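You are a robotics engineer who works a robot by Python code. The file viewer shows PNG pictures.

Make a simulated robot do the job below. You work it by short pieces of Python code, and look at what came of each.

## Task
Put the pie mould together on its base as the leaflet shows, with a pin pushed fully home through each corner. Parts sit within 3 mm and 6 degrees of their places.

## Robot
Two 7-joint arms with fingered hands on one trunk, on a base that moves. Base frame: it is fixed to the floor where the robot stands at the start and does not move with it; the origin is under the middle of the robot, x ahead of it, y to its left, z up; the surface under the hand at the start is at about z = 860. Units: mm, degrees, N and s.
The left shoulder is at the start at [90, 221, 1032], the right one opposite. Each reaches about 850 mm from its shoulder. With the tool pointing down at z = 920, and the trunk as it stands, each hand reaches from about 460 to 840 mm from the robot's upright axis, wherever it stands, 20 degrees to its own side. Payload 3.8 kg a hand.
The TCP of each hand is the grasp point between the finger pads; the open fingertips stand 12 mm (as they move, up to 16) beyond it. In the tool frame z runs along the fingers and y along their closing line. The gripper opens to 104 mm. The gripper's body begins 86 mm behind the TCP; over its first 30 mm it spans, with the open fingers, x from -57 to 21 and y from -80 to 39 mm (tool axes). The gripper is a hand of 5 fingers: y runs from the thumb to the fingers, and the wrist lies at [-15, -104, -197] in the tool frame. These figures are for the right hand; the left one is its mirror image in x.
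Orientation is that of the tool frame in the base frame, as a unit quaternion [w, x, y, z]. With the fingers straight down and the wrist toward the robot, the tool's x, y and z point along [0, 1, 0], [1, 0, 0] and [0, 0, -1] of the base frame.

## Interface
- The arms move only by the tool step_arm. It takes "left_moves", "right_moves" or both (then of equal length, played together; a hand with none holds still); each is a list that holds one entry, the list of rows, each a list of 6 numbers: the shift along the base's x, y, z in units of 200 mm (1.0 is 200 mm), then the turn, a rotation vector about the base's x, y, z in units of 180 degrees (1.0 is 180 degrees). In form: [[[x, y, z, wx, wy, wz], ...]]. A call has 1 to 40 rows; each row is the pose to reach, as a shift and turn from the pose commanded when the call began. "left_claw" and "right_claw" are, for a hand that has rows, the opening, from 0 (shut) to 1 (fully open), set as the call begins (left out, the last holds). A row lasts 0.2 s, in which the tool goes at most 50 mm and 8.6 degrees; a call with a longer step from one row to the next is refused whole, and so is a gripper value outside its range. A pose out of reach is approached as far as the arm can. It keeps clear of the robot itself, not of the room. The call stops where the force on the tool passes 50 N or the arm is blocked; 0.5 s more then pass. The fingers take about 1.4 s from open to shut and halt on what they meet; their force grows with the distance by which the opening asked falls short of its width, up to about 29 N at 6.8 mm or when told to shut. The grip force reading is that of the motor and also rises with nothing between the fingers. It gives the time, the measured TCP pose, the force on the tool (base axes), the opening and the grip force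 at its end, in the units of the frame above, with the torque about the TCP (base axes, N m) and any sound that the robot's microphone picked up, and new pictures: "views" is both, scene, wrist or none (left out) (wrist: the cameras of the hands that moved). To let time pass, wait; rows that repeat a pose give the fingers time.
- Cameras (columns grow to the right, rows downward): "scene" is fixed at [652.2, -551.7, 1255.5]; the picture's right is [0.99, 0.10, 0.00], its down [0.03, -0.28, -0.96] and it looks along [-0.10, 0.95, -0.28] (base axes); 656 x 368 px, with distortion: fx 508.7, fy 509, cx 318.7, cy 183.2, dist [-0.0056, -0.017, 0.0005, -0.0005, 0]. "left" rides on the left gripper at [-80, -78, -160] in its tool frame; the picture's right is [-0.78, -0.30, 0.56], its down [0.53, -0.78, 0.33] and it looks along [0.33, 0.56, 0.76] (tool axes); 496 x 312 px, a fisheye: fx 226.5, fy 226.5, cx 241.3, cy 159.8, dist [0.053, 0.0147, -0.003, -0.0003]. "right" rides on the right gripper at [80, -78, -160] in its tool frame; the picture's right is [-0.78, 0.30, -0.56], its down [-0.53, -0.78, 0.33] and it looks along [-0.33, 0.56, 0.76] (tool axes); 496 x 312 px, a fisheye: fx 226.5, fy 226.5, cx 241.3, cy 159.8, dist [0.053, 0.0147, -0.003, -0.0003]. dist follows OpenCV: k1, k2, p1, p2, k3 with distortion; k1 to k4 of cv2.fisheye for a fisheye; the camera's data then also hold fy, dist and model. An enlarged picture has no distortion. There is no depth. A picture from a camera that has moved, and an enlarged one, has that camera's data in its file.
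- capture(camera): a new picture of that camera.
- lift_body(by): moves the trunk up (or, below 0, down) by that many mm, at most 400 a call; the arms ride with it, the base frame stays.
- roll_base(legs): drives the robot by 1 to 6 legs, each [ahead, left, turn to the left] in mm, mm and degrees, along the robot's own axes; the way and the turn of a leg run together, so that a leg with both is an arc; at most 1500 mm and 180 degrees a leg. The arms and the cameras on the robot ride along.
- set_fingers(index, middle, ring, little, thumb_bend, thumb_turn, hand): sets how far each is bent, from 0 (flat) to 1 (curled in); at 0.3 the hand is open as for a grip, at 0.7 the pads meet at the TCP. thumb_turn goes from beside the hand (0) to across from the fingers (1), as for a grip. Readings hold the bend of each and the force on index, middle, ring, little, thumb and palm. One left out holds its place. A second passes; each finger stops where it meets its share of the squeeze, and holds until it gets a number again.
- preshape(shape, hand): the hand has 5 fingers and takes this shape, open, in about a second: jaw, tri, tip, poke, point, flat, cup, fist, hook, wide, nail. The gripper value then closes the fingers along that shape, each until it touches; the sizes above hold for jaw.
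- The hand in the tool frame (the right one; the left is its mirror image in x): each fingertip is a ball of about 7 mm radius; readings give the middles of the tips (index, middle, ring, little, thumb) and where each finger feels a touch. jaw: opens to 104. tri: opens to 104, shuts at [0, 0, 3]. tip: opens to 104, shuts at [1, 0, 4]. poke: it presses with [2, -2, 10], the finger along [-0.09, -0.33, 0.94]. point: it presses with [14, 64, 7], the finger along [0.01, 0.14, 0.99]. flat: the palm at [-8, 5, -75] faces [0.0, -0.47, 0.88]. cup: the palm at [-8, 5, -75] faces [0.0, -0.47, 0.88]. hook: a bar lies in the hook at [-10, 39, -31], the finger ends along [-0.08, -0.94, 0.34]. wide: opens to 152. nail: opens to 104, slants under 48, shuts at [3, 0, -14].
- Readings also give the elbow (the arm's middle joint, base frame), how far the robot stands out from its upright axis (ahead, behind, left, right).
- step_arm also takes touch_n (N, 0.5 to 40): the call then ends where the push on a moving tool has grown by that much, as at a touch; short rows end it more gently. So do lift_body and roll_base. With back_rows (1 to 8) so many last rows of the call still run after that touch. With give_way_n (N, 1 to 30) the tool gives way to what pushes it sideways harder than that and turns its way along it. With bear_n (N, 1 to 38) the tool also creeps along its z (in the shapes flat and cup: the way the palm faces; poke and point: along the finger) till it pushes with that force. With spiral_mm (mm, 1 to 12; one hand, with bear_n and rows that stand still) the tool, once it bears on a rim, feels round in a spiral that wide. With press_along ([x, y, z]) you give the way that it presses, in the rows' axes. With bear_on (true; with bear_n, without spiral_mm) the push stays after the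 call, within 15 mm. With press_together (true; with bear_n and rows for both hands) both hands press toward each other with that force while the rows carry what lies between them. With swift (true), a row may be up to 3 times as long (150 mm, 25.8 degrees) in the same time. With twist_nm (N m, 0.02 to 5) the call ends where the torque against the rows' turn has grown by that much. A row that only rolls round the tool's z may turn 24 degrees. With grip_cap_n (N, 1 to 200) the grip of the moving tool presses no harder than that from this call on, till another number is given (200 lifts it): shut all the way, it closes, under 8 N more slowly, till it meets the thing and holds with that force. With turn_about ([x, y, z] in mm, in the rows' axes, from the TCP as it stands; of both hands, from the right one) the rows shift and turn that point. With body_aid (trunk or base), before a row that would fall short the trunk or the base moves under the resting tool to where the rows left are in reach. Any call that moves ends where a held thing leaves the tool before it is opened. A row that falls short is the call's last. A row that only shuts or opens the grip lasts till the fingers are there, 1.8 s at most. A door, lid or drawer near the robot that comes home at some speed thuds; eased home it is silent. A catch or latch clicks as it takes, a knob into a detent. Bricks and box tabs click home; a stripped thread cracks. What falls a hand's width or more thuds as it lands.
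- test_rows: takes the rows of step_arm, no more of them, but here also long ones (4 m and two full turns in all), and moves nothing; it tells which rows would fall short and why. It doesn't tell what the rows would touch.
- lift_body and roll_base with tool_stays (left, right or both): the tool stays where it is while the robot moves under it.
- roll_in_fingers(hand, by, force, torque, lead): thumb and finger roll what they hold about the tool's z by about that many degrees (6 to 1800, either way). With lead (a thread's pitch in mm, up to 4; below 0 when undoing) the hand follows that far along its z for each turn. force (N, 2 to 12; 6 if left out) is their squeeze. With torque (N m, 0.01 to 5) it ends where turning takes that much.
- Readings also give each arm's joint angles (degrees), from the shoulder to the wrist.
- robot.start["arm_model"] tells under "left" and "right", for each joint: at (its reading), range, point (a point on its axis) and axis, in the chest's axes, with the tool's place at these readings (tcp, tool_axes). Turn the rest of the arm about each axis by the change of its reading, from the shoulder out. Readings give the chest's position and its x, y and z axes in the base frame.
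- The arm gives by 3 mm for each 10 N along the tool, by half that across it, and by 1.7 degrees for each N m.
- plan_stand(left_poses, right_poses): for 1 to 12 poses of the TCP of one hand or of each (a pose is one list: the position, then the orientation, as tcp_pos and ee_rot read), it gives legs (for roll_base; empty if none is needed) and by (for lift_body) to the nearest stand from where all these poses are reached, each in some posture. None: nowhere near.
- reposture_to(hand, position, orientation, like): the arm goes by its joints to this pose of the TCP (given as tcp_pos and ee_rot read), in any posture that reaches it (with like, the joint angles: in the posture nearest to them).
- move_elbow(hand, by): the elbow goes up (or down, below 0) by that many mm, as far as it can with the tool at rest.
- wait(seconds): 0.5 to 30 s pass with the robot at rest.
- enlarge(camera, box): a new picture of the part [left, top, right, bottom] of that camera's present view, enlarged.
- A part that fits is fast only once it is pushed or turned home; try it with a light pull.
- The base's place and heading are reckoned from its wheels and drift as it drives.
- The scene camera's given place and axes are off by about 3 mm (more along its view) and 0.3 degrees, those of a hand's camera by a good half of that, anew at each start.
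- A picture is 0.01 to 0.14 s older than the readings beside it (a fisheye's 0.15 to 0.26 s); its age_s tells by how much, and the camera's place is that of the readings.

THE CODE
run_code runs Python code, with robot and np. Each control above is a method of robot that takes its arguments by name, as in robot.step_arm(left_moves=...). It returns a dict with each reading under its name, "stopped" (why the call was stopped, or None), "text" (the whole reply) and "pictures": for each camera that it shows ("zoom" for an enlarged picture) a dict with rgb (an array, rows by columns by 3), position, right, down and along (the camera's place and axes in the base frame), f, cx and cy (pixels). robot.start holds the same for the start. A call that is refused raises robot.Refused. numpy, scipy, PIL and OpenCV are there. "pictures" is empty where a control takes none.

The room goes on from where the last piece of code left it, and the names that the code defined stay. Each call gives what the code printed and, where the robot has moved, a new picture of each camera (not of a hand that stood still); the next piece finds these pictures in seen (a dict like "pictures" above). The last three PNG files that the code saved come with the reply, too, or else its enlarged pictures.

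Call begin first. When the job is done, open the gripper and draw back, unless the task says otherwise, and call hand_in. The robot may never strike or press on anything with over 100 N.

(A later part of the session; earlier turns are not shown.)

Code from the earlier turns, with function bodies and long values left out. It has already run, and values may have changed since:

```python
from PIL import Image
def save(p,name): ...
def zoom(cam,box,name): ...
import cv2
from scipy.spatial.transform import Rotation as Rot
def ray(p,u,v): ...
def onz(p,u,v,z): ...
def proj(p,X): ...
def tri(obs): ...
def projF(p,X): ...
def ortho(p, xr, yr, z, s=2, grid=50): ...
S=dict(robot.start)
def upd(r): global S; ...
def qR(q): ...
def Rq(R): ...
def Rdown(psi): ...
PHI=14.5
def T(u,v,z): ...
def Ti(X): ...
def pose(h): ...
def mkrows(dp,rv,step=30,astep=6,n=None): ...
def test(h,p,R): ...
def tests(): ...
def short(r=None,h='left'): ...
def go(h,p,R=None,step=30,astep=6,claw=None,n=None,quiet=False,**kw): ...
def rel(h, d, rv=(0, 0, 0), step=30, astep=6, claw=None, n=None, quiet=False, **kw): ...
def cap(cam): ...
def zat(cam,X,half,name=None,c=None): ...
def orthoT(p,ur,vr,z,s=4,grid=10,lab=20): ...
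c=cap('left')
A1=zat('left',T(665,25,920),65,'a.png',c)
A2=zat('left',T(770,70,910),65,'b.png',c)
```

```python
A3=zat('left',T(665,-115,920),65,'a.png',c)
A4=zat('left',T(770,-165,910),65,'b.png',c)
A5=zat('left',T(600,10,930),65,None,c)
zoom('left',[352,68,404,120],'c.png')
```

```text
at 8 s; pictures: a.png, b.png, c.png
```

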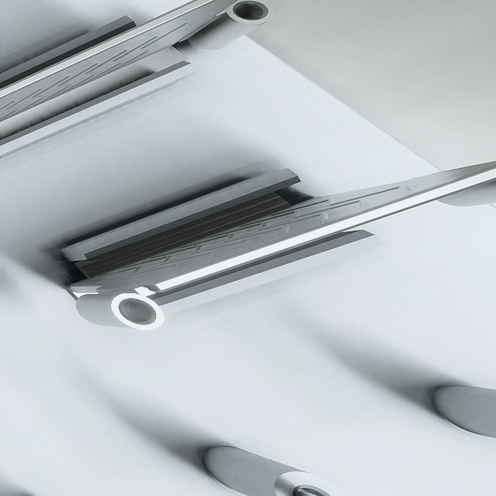

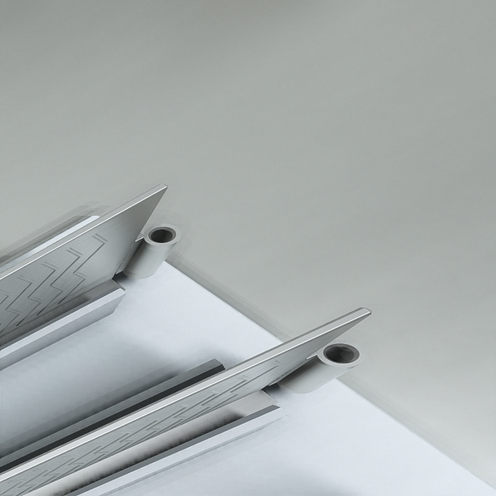

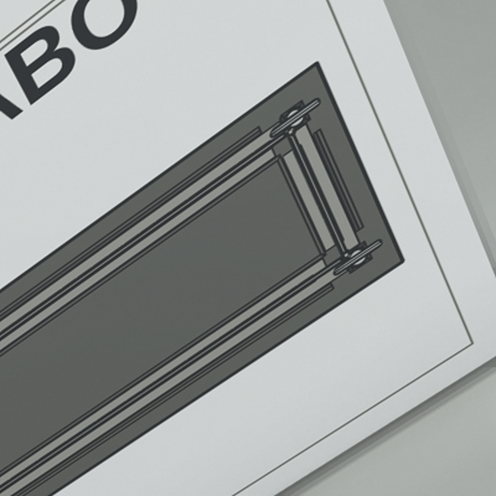

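```python
go('left',T(660,-10,1080),Rdown(PHI))
c=cap('left'); print(Ti(c['position']))
B1=zat('left',T(665,25,920),65,'a.png',c)
B2=zat('left',T(770,70,910),65,'b.png',c)
B3=zat('left',T(665,-120,920),70,'c.png',c)
B4=zat('left',T(770,-165,910),65,None,c)
B5=zat('left',T(598,15,940),60,None,c)
B6=zat('left',T(598,-105,940),60,None,c)
```

```text
left stop: None | T [ 659.67   -9.37 1078.  ] psi -0.12 zaxis [-0.07  0.09] | F [ 0.55 -0.66  0.2 ] M [0.01 0.02 0.01] w 103.5 gf 0.0 | elb [ 465.  279. 1112.] q [75.0, 38.1, -48.9, 109.7, 44.1, -107.6, 61.4] t 9.5
[ 580.95  -88.89 1237.4 ]
at 9 s; pictures: scene, left, a.png, b.png, c.png
```

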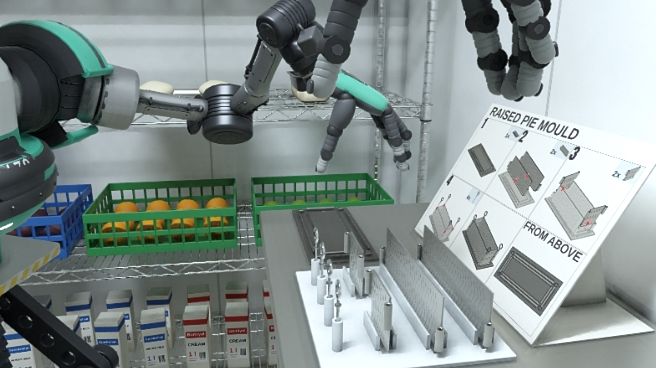

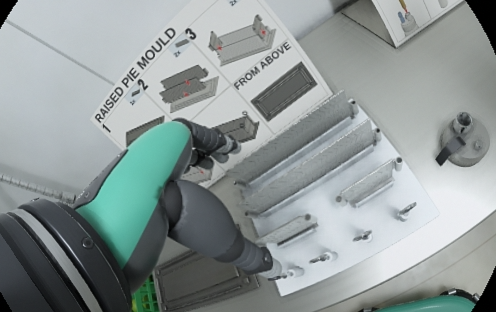

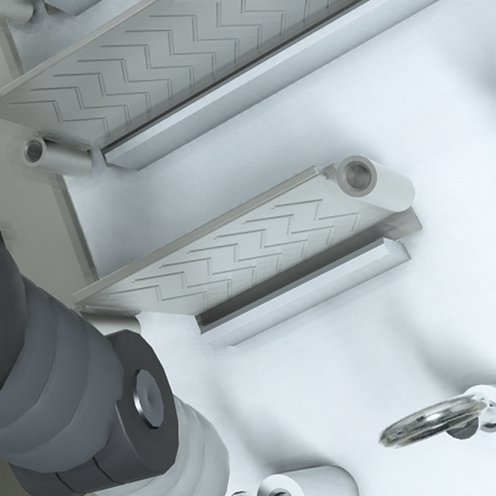

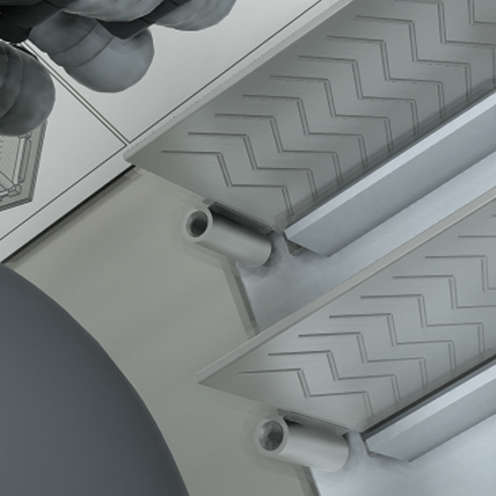

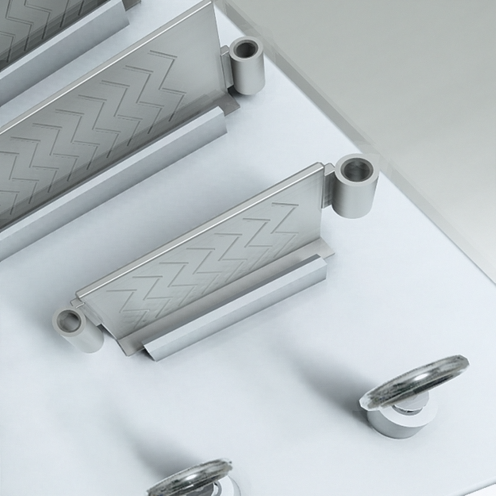

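```python
save(B4,'a.png');save(B5,'b.png');save(B6,'c.png')
```

```text
at 9 s; pictures: a.png, b.png, c.png
```

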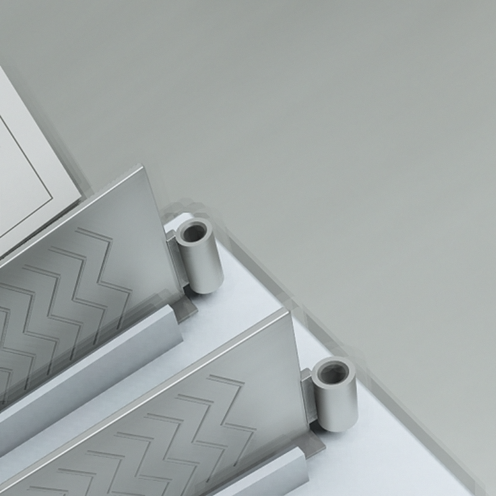

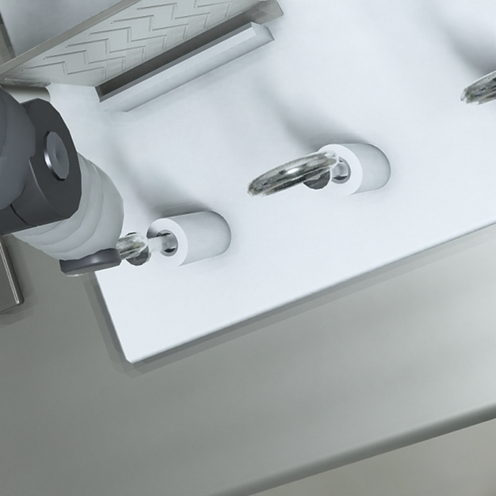

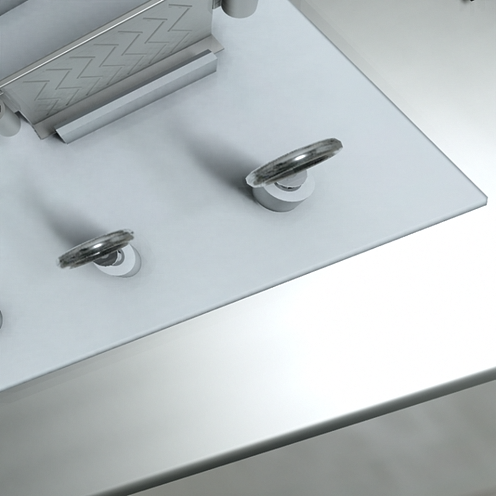

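```python
def tr(nm,*obs):
    X,e=tri(obs); print(nm,Ti(X),e); return Ti(X)
tr('E1 knR',(A1,368,193),(B1,356,176))
tr('E1 topR',(A1,333,186),(B1,316,168))
tr('E1 topL',(A1,82,271),(B1,76,296))
tr('far topL',(A2,120,155),(B2,125,155))
tr('far knL',(A2,152,204),(B2,198,224))
tr('near topL',(A2,246,387),(B2,198,378))
tr('near knL',(A2,267,420),(B2,272,436))
tr('far topR',(A4,166,187),(B4,141,166))
tr('far knR',(A4,162,235),(B4,194,232))
tr('near topR',(A4,368,310),(B4,288,310))
tr('near knR',(A4,341,354),(B4,333,372))
tr('E2 knL',(A3,138,311),(B3,69,321))
tr('E2 topL',(A3,158,286),(B3,79,294))
go('left',T(700,330,1060),Rdown(PHI))
c=cap('left'); print(Ti(c['position']))
C1=zat('left',T(670,170,868),75,'a.png',c)
```

```text
E1 knR [656.4  -18.76 941.46] [0.44, 0.44]
E1 topR [661.12 -11.83 947.23] [0.48, 0.48]
E1 topL [660.67  66.65 945.31] [1.15, 1.15]
far topL [792.12  78.63 944.27] [0.59, 0.59]
far knL [787.06  85.72 904.21] [0.45, 0.45]
near topL [725.95  77.31 945.46] [0.31, 0.31]
near knL [721.22  85.08 904.66] [0.44, 0.44]
far topR [ 792.18 -160.83  947.02] [0.13, 0.13]
far knR [ 788.99 -168.88  905.64] [0.0, 0.0]
near topR [ 727.55 -162.16  946.2 ] [0.07, 0.07]
near knR [ 723.19 -169.08  906.77] [0.27, 0.27]
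E2 knL [656.86 -67.2  941.28] [0.34, 0.34]
E2 topL [661.67 -74.7  946.22] [0.45, 0.45]
left stop: None | T [ 700.03  329.21 1062.8 ] psi 0.04 zaxis [-0.14  0.18] | F [ 0.24 -0.27  0.1 ] M [0.01 0.01 0.03] w 103.5 gf 0.0 | elb [ 295.  458. 1192.] q [52.0, 92.2, -33.7, 101.9, 77.9, -68.1, 27.0] t 12.5
[ 622.14  250.1  1221.6 ]
at 12 s; pictures: scene, left, a.png
```

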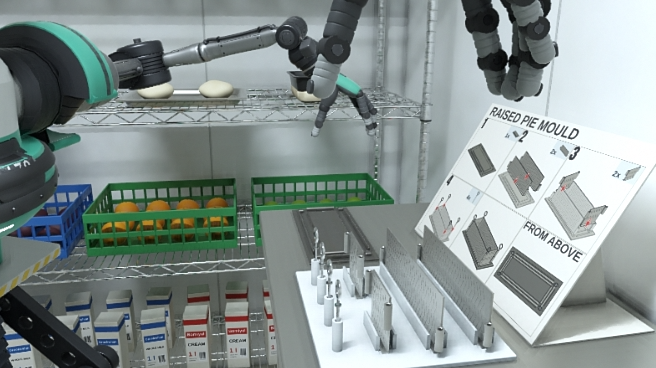

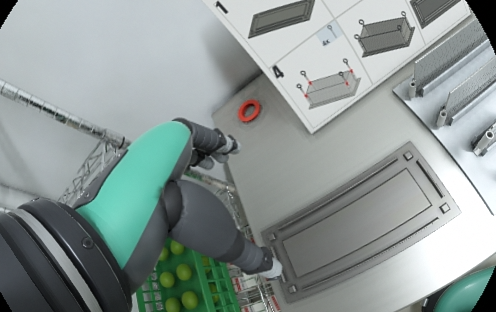

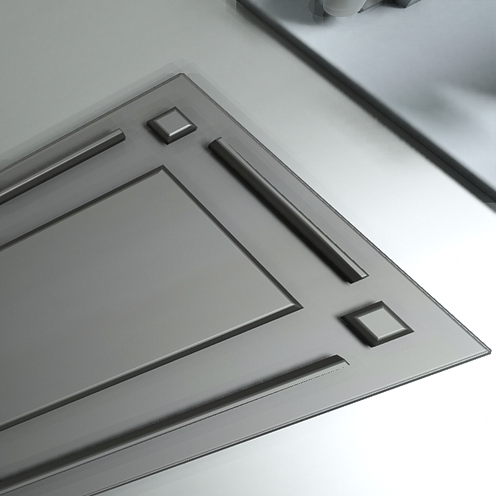

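```python
C2=zat('left',T(670,380,868),75,'a.png',c)
C3=zat('left',T(670,275,868),75,None,c)
go('left',T(790,290,1030),Rdown(PHI))
c=cap('left'); print(Ti(c['position']))
D1=zat('left',T(670,170,868),75,'b.png',c)
D2=zat('left',T(670,380,868),75,'c.png',c)
```

```text
left stop: None | T [ 788.91  289.49 1030.1 ] psi 0.04 zaxis [-0.02 -0.16] | F [-0.58 -0.26  0.8 ] M [ 0.02 -0.01  0.  ] w 103.5 gf 0.0 | elb [ 387.  393. 1121.] q [61.9, 65.1, -34.8, 82.9, 58.9, -76.4, 21.5] t 13.9
[ 712.69  210.05 1191.4 ]
at 14 s; pictures: scene, left, a.png, b.png, c.png
```

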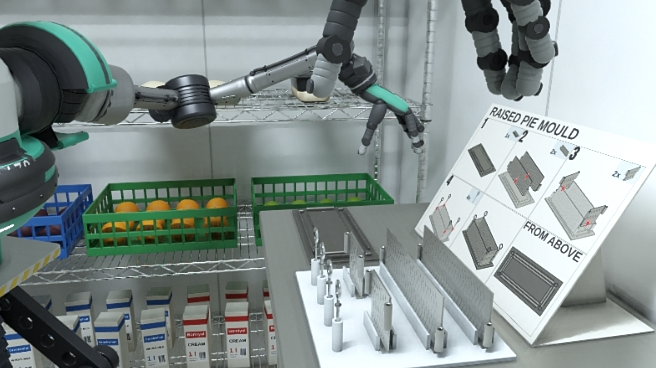

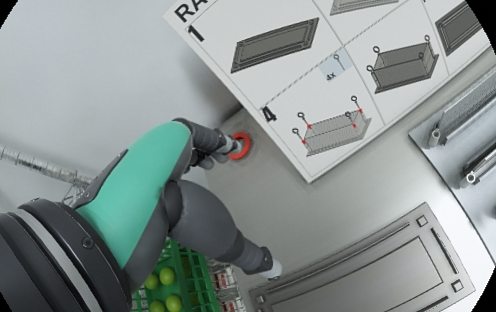

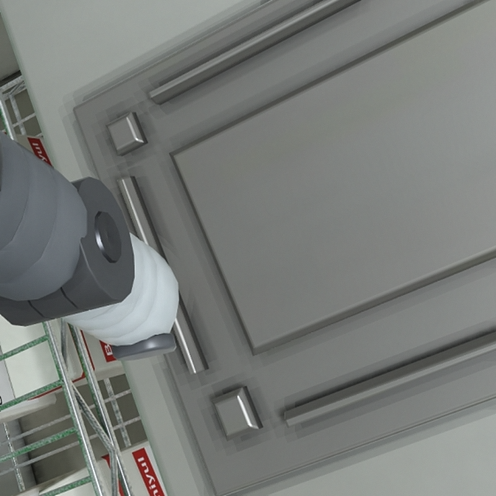

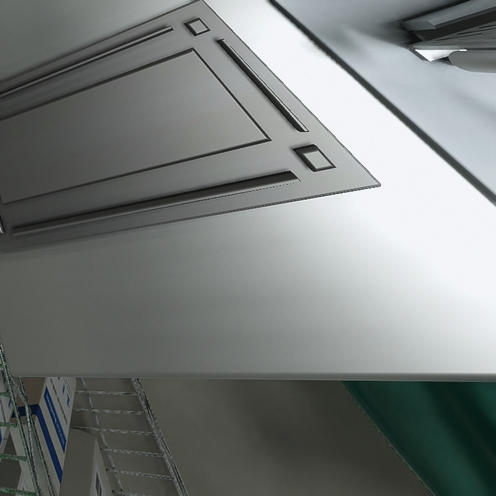

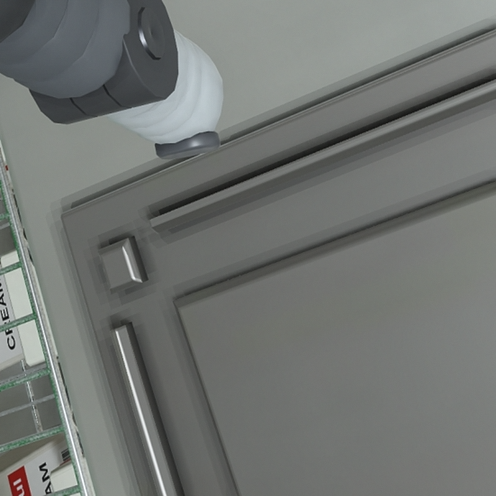

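```python
tr('plate FR',(C1,181,73),(D1,203,0.5))
tr('plate NR',(C1,490,351),(D1,380,185))
tr('plateau FR top',(C1,162,169),(D1,192,50))
tr('plateau NR top',(C1,296,305),(D1,267,139))
tr('pad FR top',(C1,173,122),(D1,197,26))
tr('pad NR top',(C1,381,322),(D1,316,159))
tr('plate FL',(C2,75,108),(D2,62,212))
tr('plateau FL top',(C2,174,155),(D2,178,306))
tr('pad FL top',(C2,121,134),(D2,117,267))
a=orthoT(C1,(590,750),(115,235),866,s=5); b=orthoT(C2,(590,750),(325,445),866,s=5)
Image.fromarray(np.hstack([b,a])).save('a.png')
```

```text
plate FR [728.67 134.37 871.14] [0.01, 0.01]
plate NR [601.7  131.21 864.45] [0.55, 0.55]
plateau FR top [697.69 165.15 867.95] [0.76, 0.76]
plateau NR top [634.   164.4  868.77] [0.75, 0.75]
pad FR top [712.51 150.18 869.58] [0.81, 0.81]
pad NR top [619.89 149.47 870.68] [0.74, 0.74]
plate FL [728.4  422.56 862.48] [0.86, 0.86]
plateau FL top [695.29 388.6  868.91] [0.64, 0.64]
pad FL top [709.51 404.2  870.28] [0.37, 0.37]
at 14 s; pictures: a.png
```

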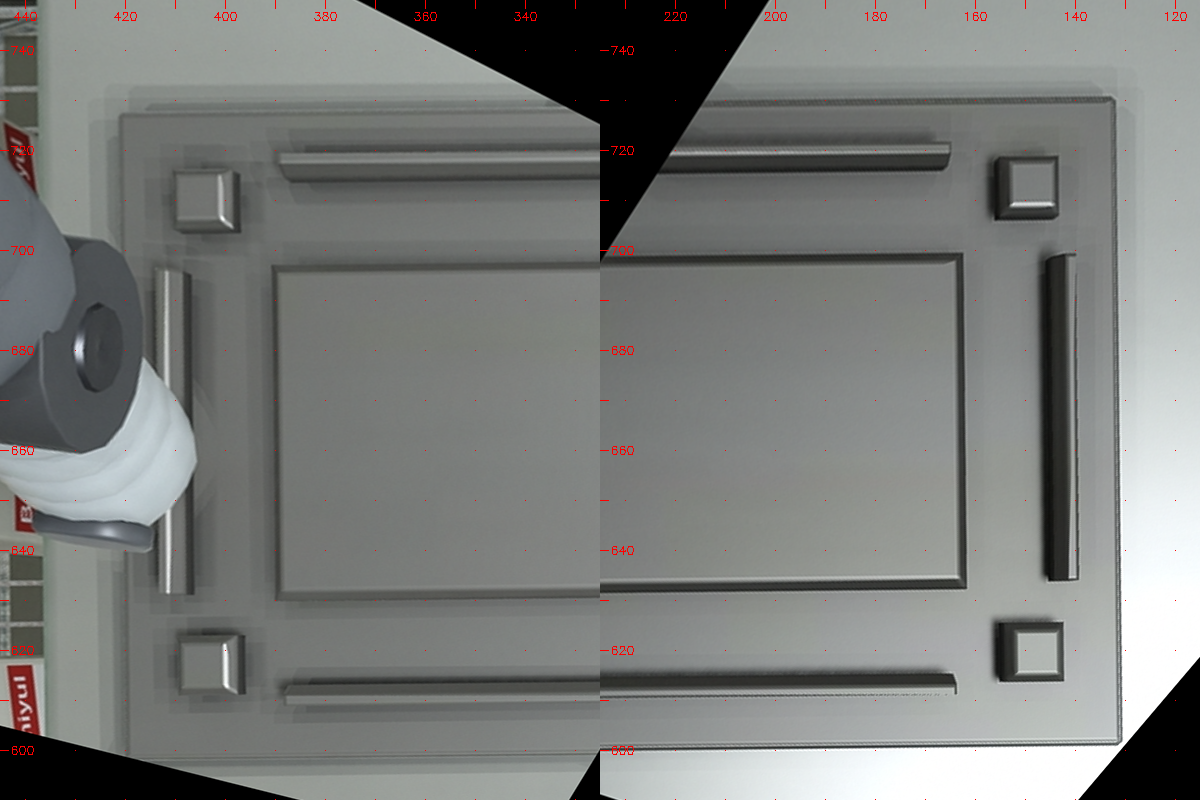

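```python
def psi_of(R):
    M=R.as_matrix(); return np.degrees(np.arctan2(M[1,1],M[0,1]))-PHI
def testpath(h,wps):
    # wps: list of (u,v,z,psi) ; psi continuous
    p0,R0=pose(h); rows=[]
    ps0=psi_of(R0)
    for u,v,z,ps in wps:
        rv=np.array([0,0,np.radians(ps-ps0)])
        rows.append([*map(float,(T(u,v,z)-p0)/200),*map(float,rv/np.pi)])
    try: return robot.test_rows(**{h+'_moves':[rows]})['text'].split('\n')[0]
    except robot.Refused as e: return 'refused '+str(e)
for sg in (1,-1):
  for u in (560,623,706):
    print(sg,u,testpath('left',[(u,277,1030,0)]+[(u,277,1030,sg*a) for a in range(20,181,20)]+[(u,277,930,sg*180)]))
print(robot.plan_stand(left_poses=[[*map(float,T(706,277,z)),*Rq(Rdown(PHI+180))] for z in (930,1000)]))
print(robot.plan_stand(right_poses=[[*map(float,T(706,277,z)),*Rq(Rdown(PHI+180))] for z in (930,1000)]))
```

```text
1 560 left hand would fall short: row 9, 10, 11 (row 9: joint 2, 7 at its end (1 is at the shoulder); short by 1.0 mm and 10.0 degrees; another posture of the arm reaches the last pose; with body_aid the robot looks for a place from which the rows are in reach)
1 623 left hand would fall short: row 10, 11 (row 10: joint 2, 7 at its end (1 is at the shoulder); short by 2.0 mm and 22.0 degrees; another posture of the arm reaches the last pose; with body_aid the robot looks for a place from which the rows are in reach)
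1 706 left hand would fall short: row 10 (row 10: joint 5, 6 at its end (1 is at the shoulder); short by 1.0 mm and 10.0 degrees; another posture of the arm reaches the last pose; with body_aid the robot looks for a place from which the rows are in reach)
-1 560 every row is in reach
-1 623 every row is in reach
-1 706 left hand would fall short: row 9, 10, 11 (row 9: joint 3, 6 at its end (1 is at the shoulder); short by 3.0 mm and 20.0 degrees; another posture of the arm reaches the last pose; with body_aid the robot looks for a place from which the rows are in reach)
{'stopped': None, 'text': 'legs: [[150.0, 0.0, 0.0]]\nby: 0.0', 'legs': [[150.0, 0.0, 0.0]], 'by': 0.0, 'pictures': {}}
{'stopped': None, 'text': 'legs: [[75.0, 300.0, 0.0], [0.0, 0.0, 30.0]]\nby: -100.0', 'legs': [[75.0, 300.0, 0.0], [0.0, 0.0, 30.0]], 'by': -100.0, 'pictures': {}}
at 14 s; pictures: scene
```

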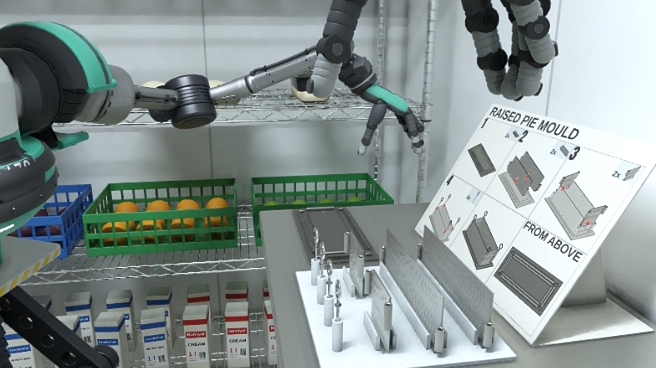

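```python
from scipy.optimize import least_squares
AM=robot.start['arm_model']
def fk(h,q,chest=None):
    m=AM[h]; Rm=np.eye(3); t=np.zeros(3); pts=[]
    for i in range(7):
        a=np.array(m['axis'][i]);a=a/np.linalg.norm(a);p=np.array(m['point'][i])
        pts.append(Rm@p+t)
        Ri=Rot.from_rotvec(a*np.radians(q[i]-m['at'][i])).as_matrix()
        t=Rm@(p-Ri@p)+t; Rm=Rm@Ri
    tcp=Rm@np.array(m['tcp'])+t; A=Rm@np.array(m['tool_axes']).T
    cp,C=chest or (np.array(S['chest position']),np.array(S['chest axes']).T)
    return C@tcp+cp,C@A,[C@x+cp for x in pts]
p,A,pts=fk('left',S['left_joint angles']); print(p,S['left_tcp_pos'],pts[3],S['left_elbow'],S['chest position'])
def ik(h,p,R,n=30,chest=None,seed=0):
    rg=np.array(AM[h]['range']);rs=np.random.RandomState(seed);out=[]
    def f(q):
        x,A,_=fk(h,q,chest); return np.r_[x-p,200*Rot.from_matrix(A@R.as_matrix().T).as_rotvec()]
    for i in range(n):
        q0=rs.uniform(rg[:,0],rg[:,1])
        s=least_squares(f,q0,bounds=(rg[:,0],rg[:,1]),max_nfev=60)
        if s.cost<0.5: out.append((min((s.x-rg[:,0]).min(),(rg[:,1]-s.x).min()),s.x,Ti(fk(h,s.x,chest)[2][3])))
    return sorted(out,key=lambda x:-x[0])
for m,q,e in ik('left',T(706,277,930),Rdown(PHI+180),40)[:14]: print(round(m,1),q.round(0),e.round(0))
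print()
for v0 in (100,180):
  for z in (990,1030):
    print(v0,z,testpath('left',[(623,v0,z,0)]+[(623,v0,z,-a) for a in range(20,181,20)]+[(623,277,z,-180),(665,277,z,-180),(706,277,z,-180),(706,277,930,-180)]))
```

```text
[ 691.24  478.29 1029.8 ] [691.3, 477.8, 1030.1] [ 275.99  480.51 1119.4 ] [276.4, 477.0, 1121.4] [109.3, 1.5, 1181.3]
2.9 [102.  15. 142.  24.  28. 112. -15.] [ 492.  197. 1182.]
2.7 [ 102.   14.  139.   24. -150. -112.  164.] [ 492.  196. 1181.]
1.9 [101.  13. 133.  24.  36. 113. -17.] [ 493.  193. 1178.]
1.5 [100.  13. 130.  24.  40. 114. -18.] [ 493.  192. 1177.]
1.4 [ 102.   30. -144.   24.  -40.  114.   -1.] [ 486.  240. 1181.]
0.8 [ 99.  12. 125.  24.  44. 114. -18.] [ 493.  190. 1174.]
0.2 [ 98.  11. 121.  24.  48. 115. -19.] [ 493.  188. 1172.]
0.2 [ 98.  11. 121.  24.  48. 115. -19.] [ 493.  188. 1172.]
0.2 [  98.   11.  121.   24. -131. -115.  161.] [ 493.  187. 1172.]
0.1 [ 101.   32. -134.   24.  -49.  115.    1.] [ 486.  244. 1177.]
0.1 [ 98.  11. 120.  24.  49. 115. -19.] [ 493.  188. 1171.]
0.1 [  98.   11.  120.   24. -131. -115.  161.] [ 493.  187. 1172.]
0.0 [ 98.  11. 120.  24.  49. 115. -19.] [ 493.  188. 1171.]
0.0 [ 101.   32. -134.   24.  -49.  115.    1.] [ 485.  244. 1177.]

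100 990 left hand would fall short: row 13, 14 (row 13: joint 6, 7 at its end (1 is at the shoulder); short by 17.0 mm and 0.0 degrees; another posture of the arm reaches the last pose; with body_aid the robot looks for a place from which the rows are in reach)
100 1030 left hand would fall short: row 13, 14 (row 13: joint 3, 6, 7 at its end (1 is at the shoulder); short by 31.0 mm and 0.0 degrees; another posture of the arm reaches the last pose; with body_aid the robot looks for a place from which the rows are in reach)
180 990 left hand would fall short: row 13, 14 (row 13: joint 6, 7 at its end (1 is at the shoulder); short by 18.0 mm and 0.0 degrees; another posture of the arm reaches the last pose; with body_aid the robot looks for a place from which the rows are in reach)
180 1030 left hand would fall short: row 13, 14 (row 13: joint 3, 6, 7 at its end (1 is at the shoulder); short by 32.0 mm and 0.0 degrees; another posture of the arm reaches the last pose; with body_aid the robot looks for a place from which the rows are in reach)
at 14 s; pictures: scene
```

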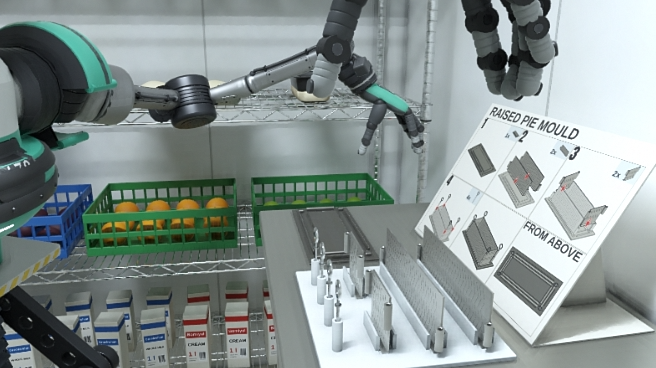

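```python
r=upd(robot.preshape(shape='tri',hand='left')); print(S['left_fingertips'],S['left_bend'])
go('left',T(650,200,1040),Rdown(PHI),claw=0.3); print(S['left_fingertips'])
PADS={'FR':(712.5,150,870),'NR':(619.9,149.5,870),'FL':(709.7,404,870),'NL':(617.3,403,870)}
CAL=[]
def calview(h='left'):
    c=cap(h); H,W=c['rgb'].shape[:2]; got=[]
    for k,X in PADS.items():
        uv=projF(c,T(*X))[0]
        if 25<uv[0]<W-25 and 25<uv[1]<H-25 and (T(*X)-c['position'])@c['along']>80:
            p=zat(h,T(*X),40,None,c); CAL.append((k,p)); got.append(k)
    print('views',got)
calview()
for a in (-45,-90):
    go('left',T(650,200,1040),Rdown(PHI+a)); calview()
```

```text
[[-7.6, 57.2, 2.9], [8.8, 60.0, 4.1], [24.7, -8.4, -50.9], [35.8, -9.2, -55.0], [0.0, -58.5, 1.5]] [0.31, 0.3, 0.93, 0.92, 0.3, 0.97]
left stop: None | T [ 649.67  199.59 1038.3 ] psi 0.13 zaxis [-0.02 -0.16] | F [-0.27 -0.24  0.2 ] M [-0.01 -0.01  0.02] w 31.2 gf 0.0 | elb [ 324.  443. 1163.] q [51.5, 84.0, -33.3, 122.2, 64.4, -78.7, 50.7] t 16.5
[[-9.3, 21.1, 4.5], [8.7, 21.0, 2.3], [24.5, -8.8, -55.1], [35.3, -8.3, -61.4], [0.3, -21.1, 2.3]]
views ['FR', 'NR', 'FL', 'NL']
left stop: None | T [ 651.47  200.99 1040.2 ] psi -45.17 zaxis [0.22 0.06] | F [-0.44 -0.09  0.1 ] M [-0.04 -0.02 -0.03] w 32.7 gf 0.0 | elb [ 308.  451. 1174.] q [49.2, 87.1, -32.0, 109.5, 97.8, -64.4, -10.2] t 18.6
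views ['FR', 'NR']
left stop: None | T [ 650.54  199.37 1039.1 ] psi -89.91 zaxis [-0.36 -0.07] | F [-0.07  0.53 -0.7 ] M [ 0.   -0.03  0.  ] w 32.7 gf 0.0 | elb [ 375.  411. 1125.] q [60.4, 69.2, -34.3, 88.1, 109.7, -92.8, -57.8] t 20.6
views ['FR', 'NR']
at 21 s; pictures: scene, left, 118_zoom.png, 121_zoom.png, 122_zoom.png
```

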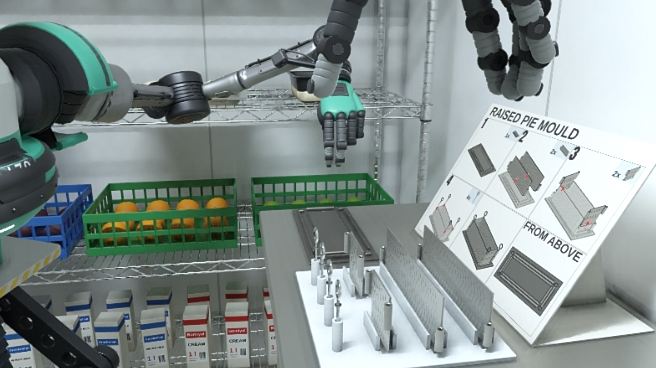

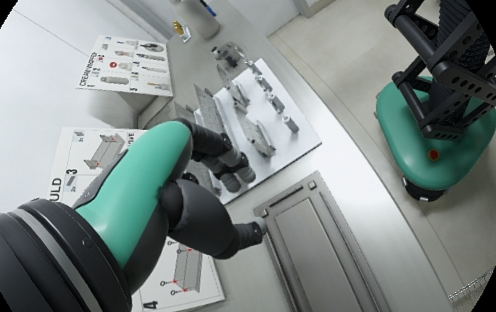

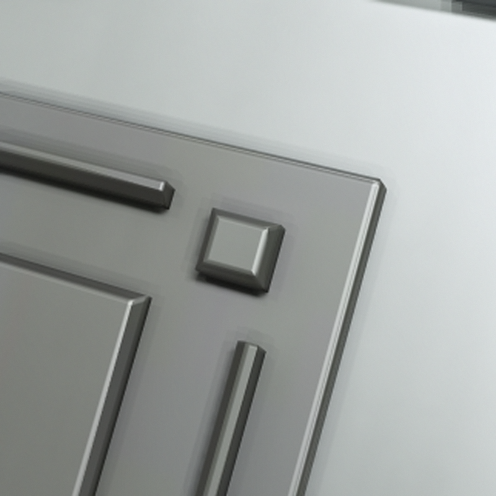

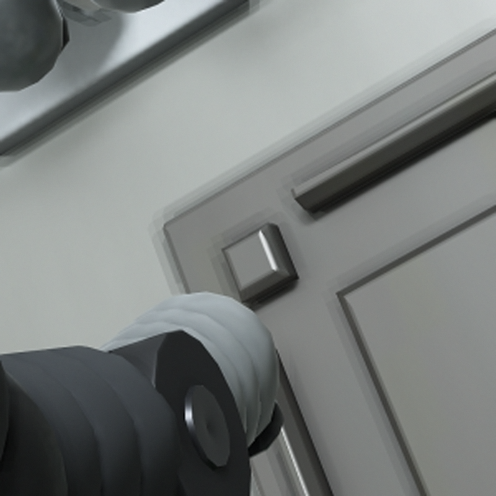

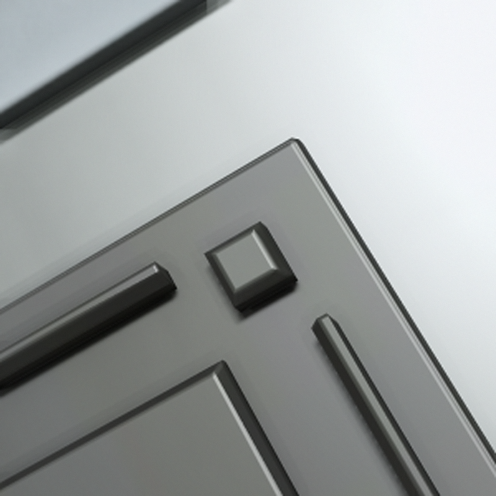

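```python
for a in (-135,-180):
    go('left',T(650,200,1040),Rdown(PHI+a)); calview()
go('left',T(650,277,1000),Rdown(PHI-180)); calview()
def tiles(items,half=12,s=10,cols=5):
    ims=[]
    for lab,p,X in items:
        im=orthoT(p,(X[0]-half,X[0]+half),(X[1]-half,X[1]+half),X[2],s=s,grid=0)[:2*half*s,:2*half*s].copy()
        c=half*s
        for d in range(-half+2,half,2):
            cv2.circle(im,(c+d*s,c),1 if d else 2,(255,0,0),-1); cv2.circle(im,(c,c+d*s),1,(255,0,0),-1)
        cv2.putText(im,lab,(3,14),0,0.5,(255,255,0),1); ims.append(im)
    while len(ims)%cols: ims.append(np.zeros_like(ims[0]))
    return np.vstack([np.hstack(ims[i:i+cols]) for i in range(0,len(ims),cols)])
Image.fromarray(tiles([('%d %s %d'%(i,k,round(psi_of(p['tcp']['left'][1]))),p,PADS[k]) for i,(k,p) in enumerate(CAL)])).save('a.png')
```

```text
left stop: None | T [ 649.19  200.13 1041.7 ] psi -135.10 zaxis [ 0.26 -0.01] | F [ 0.19 -0.05  0.5 ] M [-0.02  0.01 -0.01] w 32.7 gf 0.1 | elb [ 428.  359. 1162.] q [85.7, 58.0, -62.7, 69.2, 115.8, -115.3, -98.9] t 22.8
views ['FR', 'NR', 'NL']
left stop: None | T [ 647.67  201.04 1041.4 ] psi -179.64 zaxis [0.11 0.23] | F [ 0.9  -0.13 -0.4 ] M [ 0.01 -0.   -0.03] w 32.7 gf 0.0 | elb [ 447.  304. 1267.] q [123.8, 43.7, -130.0, 64.0, 133.5, -114.9, -151.3] t 25.4
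views ['FR', 'NR', 'FL', 'NL']
left stop: None | T [652.78 275.12 997.  ] psi -180.12 zaxis [-0.06 -0.48] | F [-0.41  0.    0.7 ] M [-0.01  0.01 -0.01] w 32.7 gf 0.1 | elb [ 438.  334. 1248.] q [119.5, 50.4, -130.3, 61.0, 125.5, -114.2, -161.4] t 27.2
views ['NR', 'FL', 'NL']
at 27 s; pictures: scene, left, a.png
```

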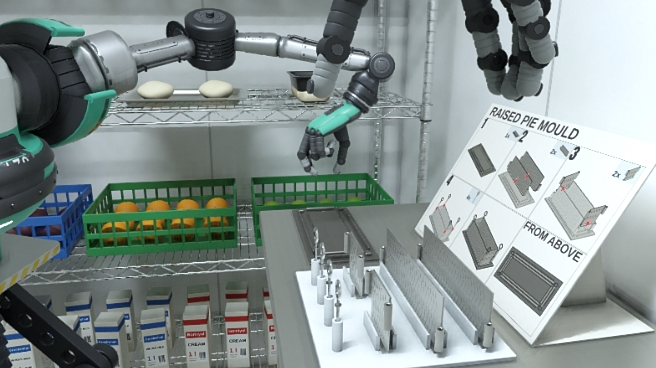

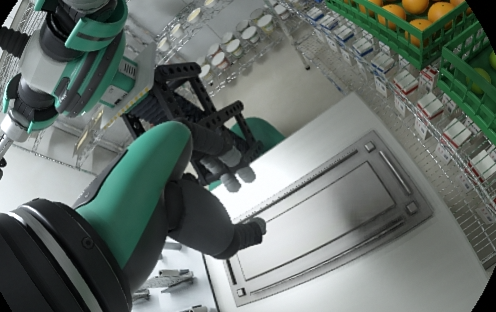

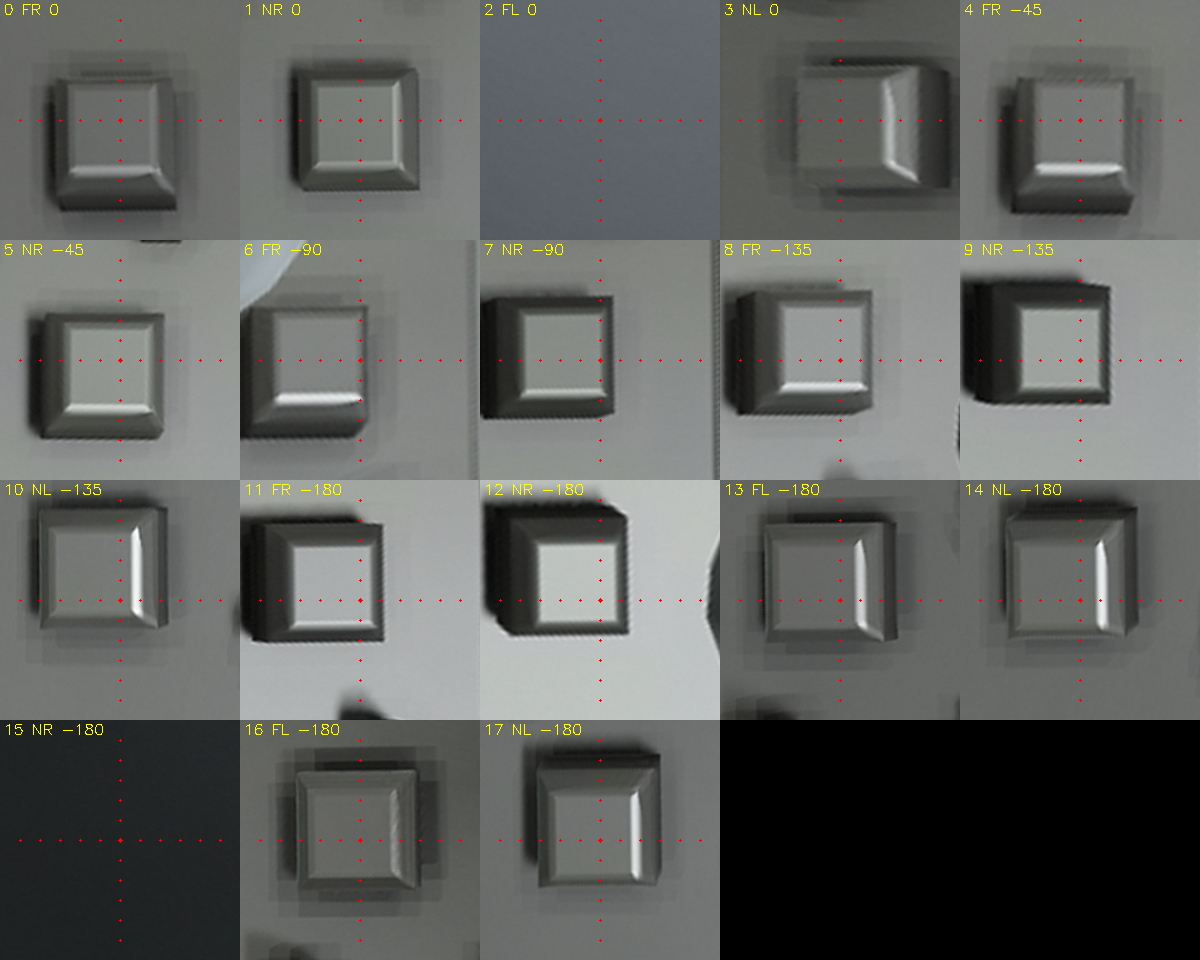

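```python
go('left',T(650,200,1040),Rdown(PHI-170))
go('left',T(650,200,1040),Rdown(PHI-90))
go('left',T(700,230,1020),Rdown(PHI))
upd(robot.wait(seconds=0.5))
TT=[]
for d in [(0,0,0),(3,0,0),(3,0,0),(-6,0,0),(0,3,0),(0,3,0),(0,-6,0),(0,0,-10),(0,0,10)]:
    rel('left',d,quiet=True); upd(robot.wait(seconds=0.5))
    c=cap('left'); p=zat('left',T(*PADS['NR']),40,None,c); TT.append(p)
    print(d,Ti(S['left_tcp_pos']),Ti(p['position']),p['along'].round(4)*100,p['right'].round(4)*100,S['chest position'])
Image.fromarray(tiles([(str(i),p,PADS['NR']) for i,p in enumerate(TT)])).save('a.png')
```

```text
left stop: None | T [ 647.49  200.78 1042.  ] psi -170.16 zaxis [-0.23  0.41] | F [-0.36  0.61 -0.1 ] M [-0.03 -0.01 -0.02] w 32.7 gf 0.1 | elb [ 444.  316. 1260.] q [121.0, 46.5, -124.2, 63.2, 134.0, -114.8, -141.4] t 28.3
left stop: None | T [ 653.18  202.4  1038.5 ] psi -90.02 zaxis [0.36 0.07] | F [ 0.58  0.26 -0.7 ] M [0.02 0.01 0.  ] w 32.7 gf 0.0 | elb [ 358.  420. 1217.] q [127.6, 74.9, -118.5, 87.9, 131.4, -76.6, -67.8] t 31.5
left stop: None | T [ 698.84  227.99 1020.9 ] psi 0.20 zaxis [ 0.19 -0.43] | F [-0.22 -0.05 -0.1 ] M [ 0.01  0.01 -0.03] w 32.7 gf 0.0 | elb [ 330.  438. 1203.] q [126.1, 82.7, -116.3, 110.6, 68.6, -64.9, 47.3] t 35.4
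(0, 0, 0) [ 698.79  227.79 1021.  ] [ 620.53  150.84 1180.7 ] [ 45.72  45.8  -76.24] [ -8.94 -82.93 -55.17] [108.7, 0.1, 1186.1]
(3, 0, 0) [ 702.67  227.2  1019.8 ] [ 624.69  149.35 1180.5 ] [ 45.62  45.84 -76.28] [ -8.87 -82.94 -55.16] [108.8, 0.1, 1186.1]
(3, 0, 0) [ 704.57  228.98 1021.4 ] [ 628.65  149.46 1180.8 ] [ 45.56  45.88 -76.29] [ -8.99 -82.88 -55.22] [108.8, 0.1, 1186.1]
(-6, 0, 0) [ 699.84  228.66 1021.1 ] [ 622.22  149.78 1180.3 ] [ 45.63  45.83 -76.28] [ -8.93 -82.93 -55.17] [108.7, 0.1, 1186.1]
(0, 3, 0) [ 699.09  231.33 1020.2 ] [ 622.12  152.59 1181.1 ] [ 45.68  45.82 -76.25] [ -9.08 -82.87 -55.23] [108.7, 0.1, 1186.1]
(0, 3, 0) [ 699.75  235.08 1020.6 ] [ 621.03  155.97 1181.1 ] [ 45.74  45.91 -76.16] [ -8.82 -82.88 -55.26] [108.7, 0.1, 1186.1]
(0, -6, 0) [ 698.81  227.48 1020.6 ] [ 621.56  149.23 1180.9 ] [ 45.69  45.71 -76.32] [ -9.02 -82.96 -55.1 ] [108.8, 0.1, 1186.1]
(0, 0, -10) [ 699.18  228.1  1012.2 ] [ 622.85  149.82 1171.6 ] [ 45.74  45.93 -76.15] [ -8.86 -82.85 -55.29] [108.8, 0.1, 1186.1]
(0, 0, 10) [ 700.05  227.05 1022.2 ] [ 620.96  149.69 1181.8 ] [ 45.73  45.83 -76.22] [ -8.98 -82.88 -55.23] [108.7, 0.1, 1186.1]
at 46 s; pictures: scene, left, a.png
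```

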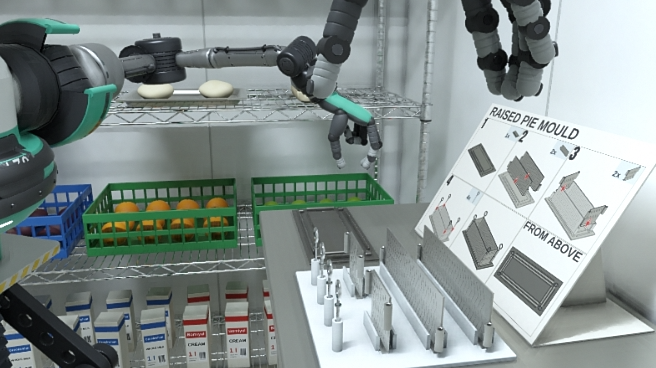

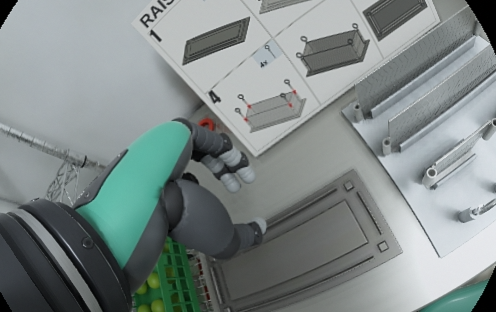

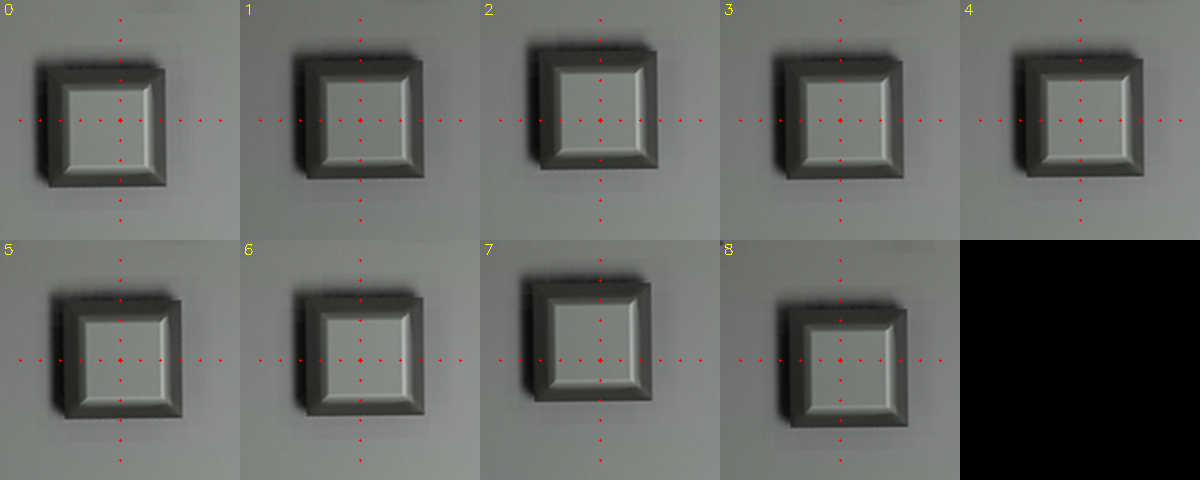

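```python
EST={}; 
def est_reset(h):
    p,R=pose(h); EST[h]=[p,R,1]
def est_obs(h,nmax=5):
    p,R=pose(h); e=EST[h]; e[2]=min(e[2]+1,nmax); k=1/e[2]
    e[0]=e[0]+k*(p-e[0]); e[1]=Rot.from_rotvec(k*(R*e[1].inv()).as_rotvec())*e[1]
def _mv(h,dp,rv,step,astep,n,claw,quiet,hold=0,obs=True,**kw):
    rows=mkrows(dp,rv,step,astep,n); rows+= [rows[-1]]*hold
    a={h+'_moves':[rows]}
    if claw is not None: a[h+'_claw']=claw
    r=upd(robot.step_arm(**a,**kw))
    e=EST[h]; e[0]=e[0]+dp; e[1]=Rot.from_rotvec(rv)*e[1]
    p,R=pose(h)
    if r['stopped'] or 'bear_n' in kw or 'give_way_n' in kw or np.linalg.norm(p-e[0])>4: est_reset(h)
    elif obs: est_obs(h)
    if not quiet:
        short(h=h); print('    est',Ti(EST[h][0]),'psi %.2f'%psi_of(EST[h][1]))
    return r
def go(h,p,R=None,step=30,astep=6,claw=None,n=None,quiet=False,**kw):
    p0,R0,_=EST[h]
    rv=np.zeros(3) if R is None else (R*R0.inv()).as_rotvec()
    return _mv(h,np.array(p)-p0,rv,step,astep,n,claw,quiet,**kw)
def rel(h,d,rv=(0,0,0),step=30,astep=6,claw=None,n=None,quiet=False,**kw):
    return _mv(h,T(*d),np.radians(T(*rv)),step,astep,n,claw,quiet,**kw)
def RD(ps): return Rdown(PHI+ps)
est_reset('left');est_reset('right')
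go('left',T(727.3,100,1020),RD(0.3))
go('left',T(727.3,-42,1020),RD(0.3))
go('left',T(727.3,-42,990),RD(0.3))
go('left',T(727.3,-42,968),RD(0.3),step=10)
print(S['left_fingertips'])
zat('scene',T(727,-42,960),60,'a.png'); zat('left',T(727,-42,950),60,'b.png');
```

```text
left stop: None | T [ 726.75  100.64 1020.5 ] psi 0.13 zaxis [0.11 0.23] | F [-0.8  0.1  0.6] M [0.01 0.02 0.  ] w 32.7 gf 0.1 | elb [ 414.  371. 1237.] q [118.4, 60.0, -112.2, 103.9, 67.1, -66.2, 64.3] t 47.8
    est [ 727.02  100.32 1020.25] psi 0.22
left stop: None | T [ 729.22  -40.37 1016.8 ] psi 0.13 zaxis [0.11 0.23] | F [0.58 0.26 0.7 ] M [-0.01  0.    0.03] w 32.7 gf 0.1 | elb [ 467.  256. 1262.] q [117.1, 35.5, -111.9, 92.3, 70.3, -68.6, 76.8] t 49.4
    est [ 729.22  -40.37 1016.8 ] psi 0.13
left stop: None | T [725.11 -41.89 992.1 ] psi 0.45 zaxis [-0.04 -0.32] | F [-0.92 -0.38 -0.4 ] M [-0.   -0.01  0.01] w 32.7 gf 0.0 | elb [ 469.  259. 1251.] q [114.7, 35.6, -112.6, 93.2, 67.6, -67.2, 79.6] t 50.1
    est [726.2  -41.94 991.05] psi 0.38
left stop: None | T [726.13 -44.73 970.3 ] psi 0.29 zaxis [-0.16  0.02] | F [ 0.51 -0.44 -0.1 ] M [ 0.02  0.03 -0.03] w 32.7 gf 0.0 | elb [ 474.  260. 1241.] q [112.4, 35.1, -113.2, 93.1, 65.2, -65.9, 81.1] t 51.4
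    est [726.91 -42.91 968.77] psi 0.30
[[-9.2, 22.8, 3.8], [8.9, 23.3, 2.0], [25.8, -7.4, -54.8], [35.3, -8.3, -61.4], [0.0, -22.7, 3.2]]
at 51 s; pictures: scene, left, a.png, b.png
```

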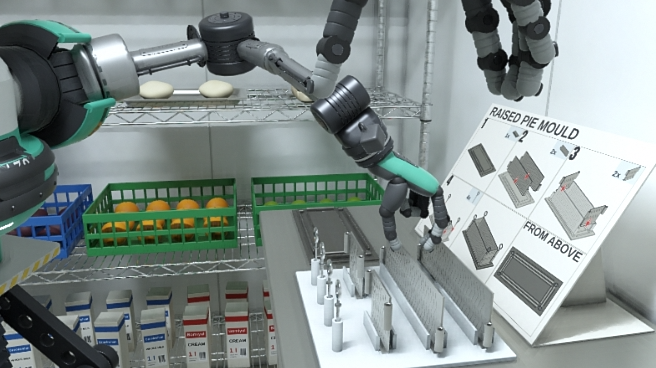

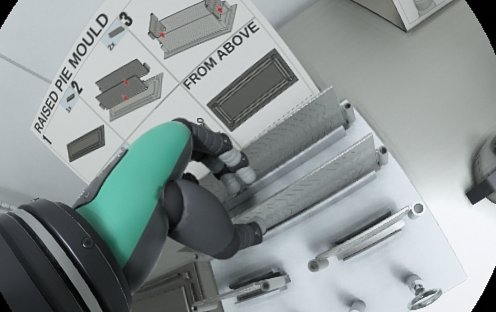

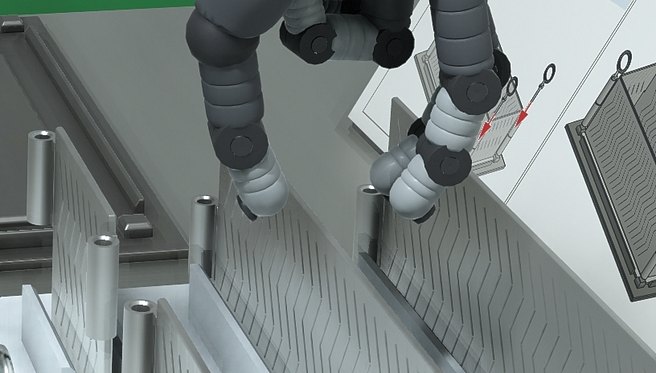

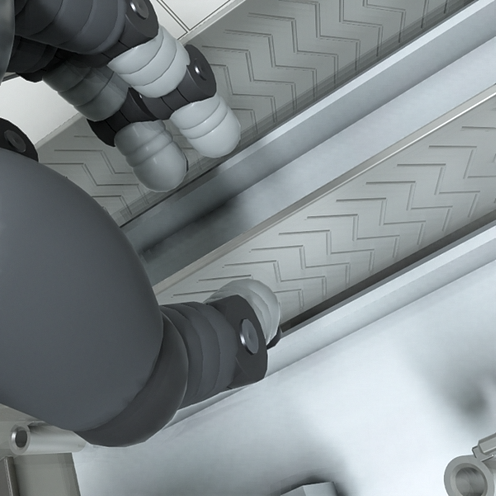

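```python
def settle(h='left',t=0.5):
    upd(robot.wait(seconds=t))
def _mv(h,dp,rv,step,astep,n,claw,quiet,hold=0,obs=True,wait=0.5,**kw):
    rows=mkrows(dp,rv,step,astep,n); rows+= [rows[-1]]*hold
    a={h+'_moves':[rows]}
    if claw is not None: a[h+'_claw']=claw
    r=upd(robot.step_arm(**a,**kw)); st=r['stopped']
    snd=[l for l in r['text'].split('\n') if 'sound' in l.lower() or 'heard' in l.lower()]
    if snd: print('SOUND',snd)
    if wait: settle(h,wait); S['stopped']=st
    e=EST[h]; e[0]=e[0]+dp; e[1]=Rot.from_rotvec(rv)*e[1]
    p,R=pose(h)
    if st or 'bear_n' in kw or 'give_way_n' in kw or np.linalg.norm(p-e[0])>6: est_reset(h)
    elif obs: est_obs(h)
    if not quiet:
        short(h=h); print('    est',Ti(EST[h][0]),'psi %.2f'%psi_of(EST[h][1]))
    return r
settle(); short()
go('left',T(727.3,-42,948),RD(0.3),step=8,touch_n=4)
go('left',T(727.3,-42,929),RD(0.3),step=8,touch_n=4)
zat('scene',T(727,-42,930),50,'a.png'); G1=zat('left',T(727,-42,935),40,'b.png');
```

```text
left stop: None | T [726.18 -44.54 970.3 ] psi 0.29 zaxis [-0.16  0.02] | F [-0.19  0.05 -0.4 ] M [ 0.02 -0.01 -0.01] w 32.7 gf 0.0 | elb [ 474.  260. 1241.] q [112.4, 35.2, -113.2, 93.1, 65.2, -65.9, 81.1] t 51.9
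left stop: None | T [725.96 -41.8  948.7 ] psi 0.29 zaxis [-0.16  0.02] | F [-0.02  0.32  0.5 ] M [ 0.05  0.01 -0.03] w 32.7 gf 0.0 | elb [ 475.  254. 1235.] q [110.3, 34.7, -114.7, 92.5, 63.0, -63.8, 82.9] t 53.8
    est [726.96 -41.95 948.17] psi 0.30
left stop: None | T [725.44 -43.01 928.4 ] psi 0.29 zaxis [-0.16  0.02] | F [-0.87  0.23  0.2 ] M [0.01 0.01 0.  ] w 32.7 gf 0.0 | elb [ 478.  250. 1222.] q [108.2, 34.2, -115.1, 91.9, 61.1, -62.7, 84.2] t 55.6
    est [726.93 -42.2  928.88] psi 0.30
at 56 s; pictures: scene, left, a.png, b.png
```

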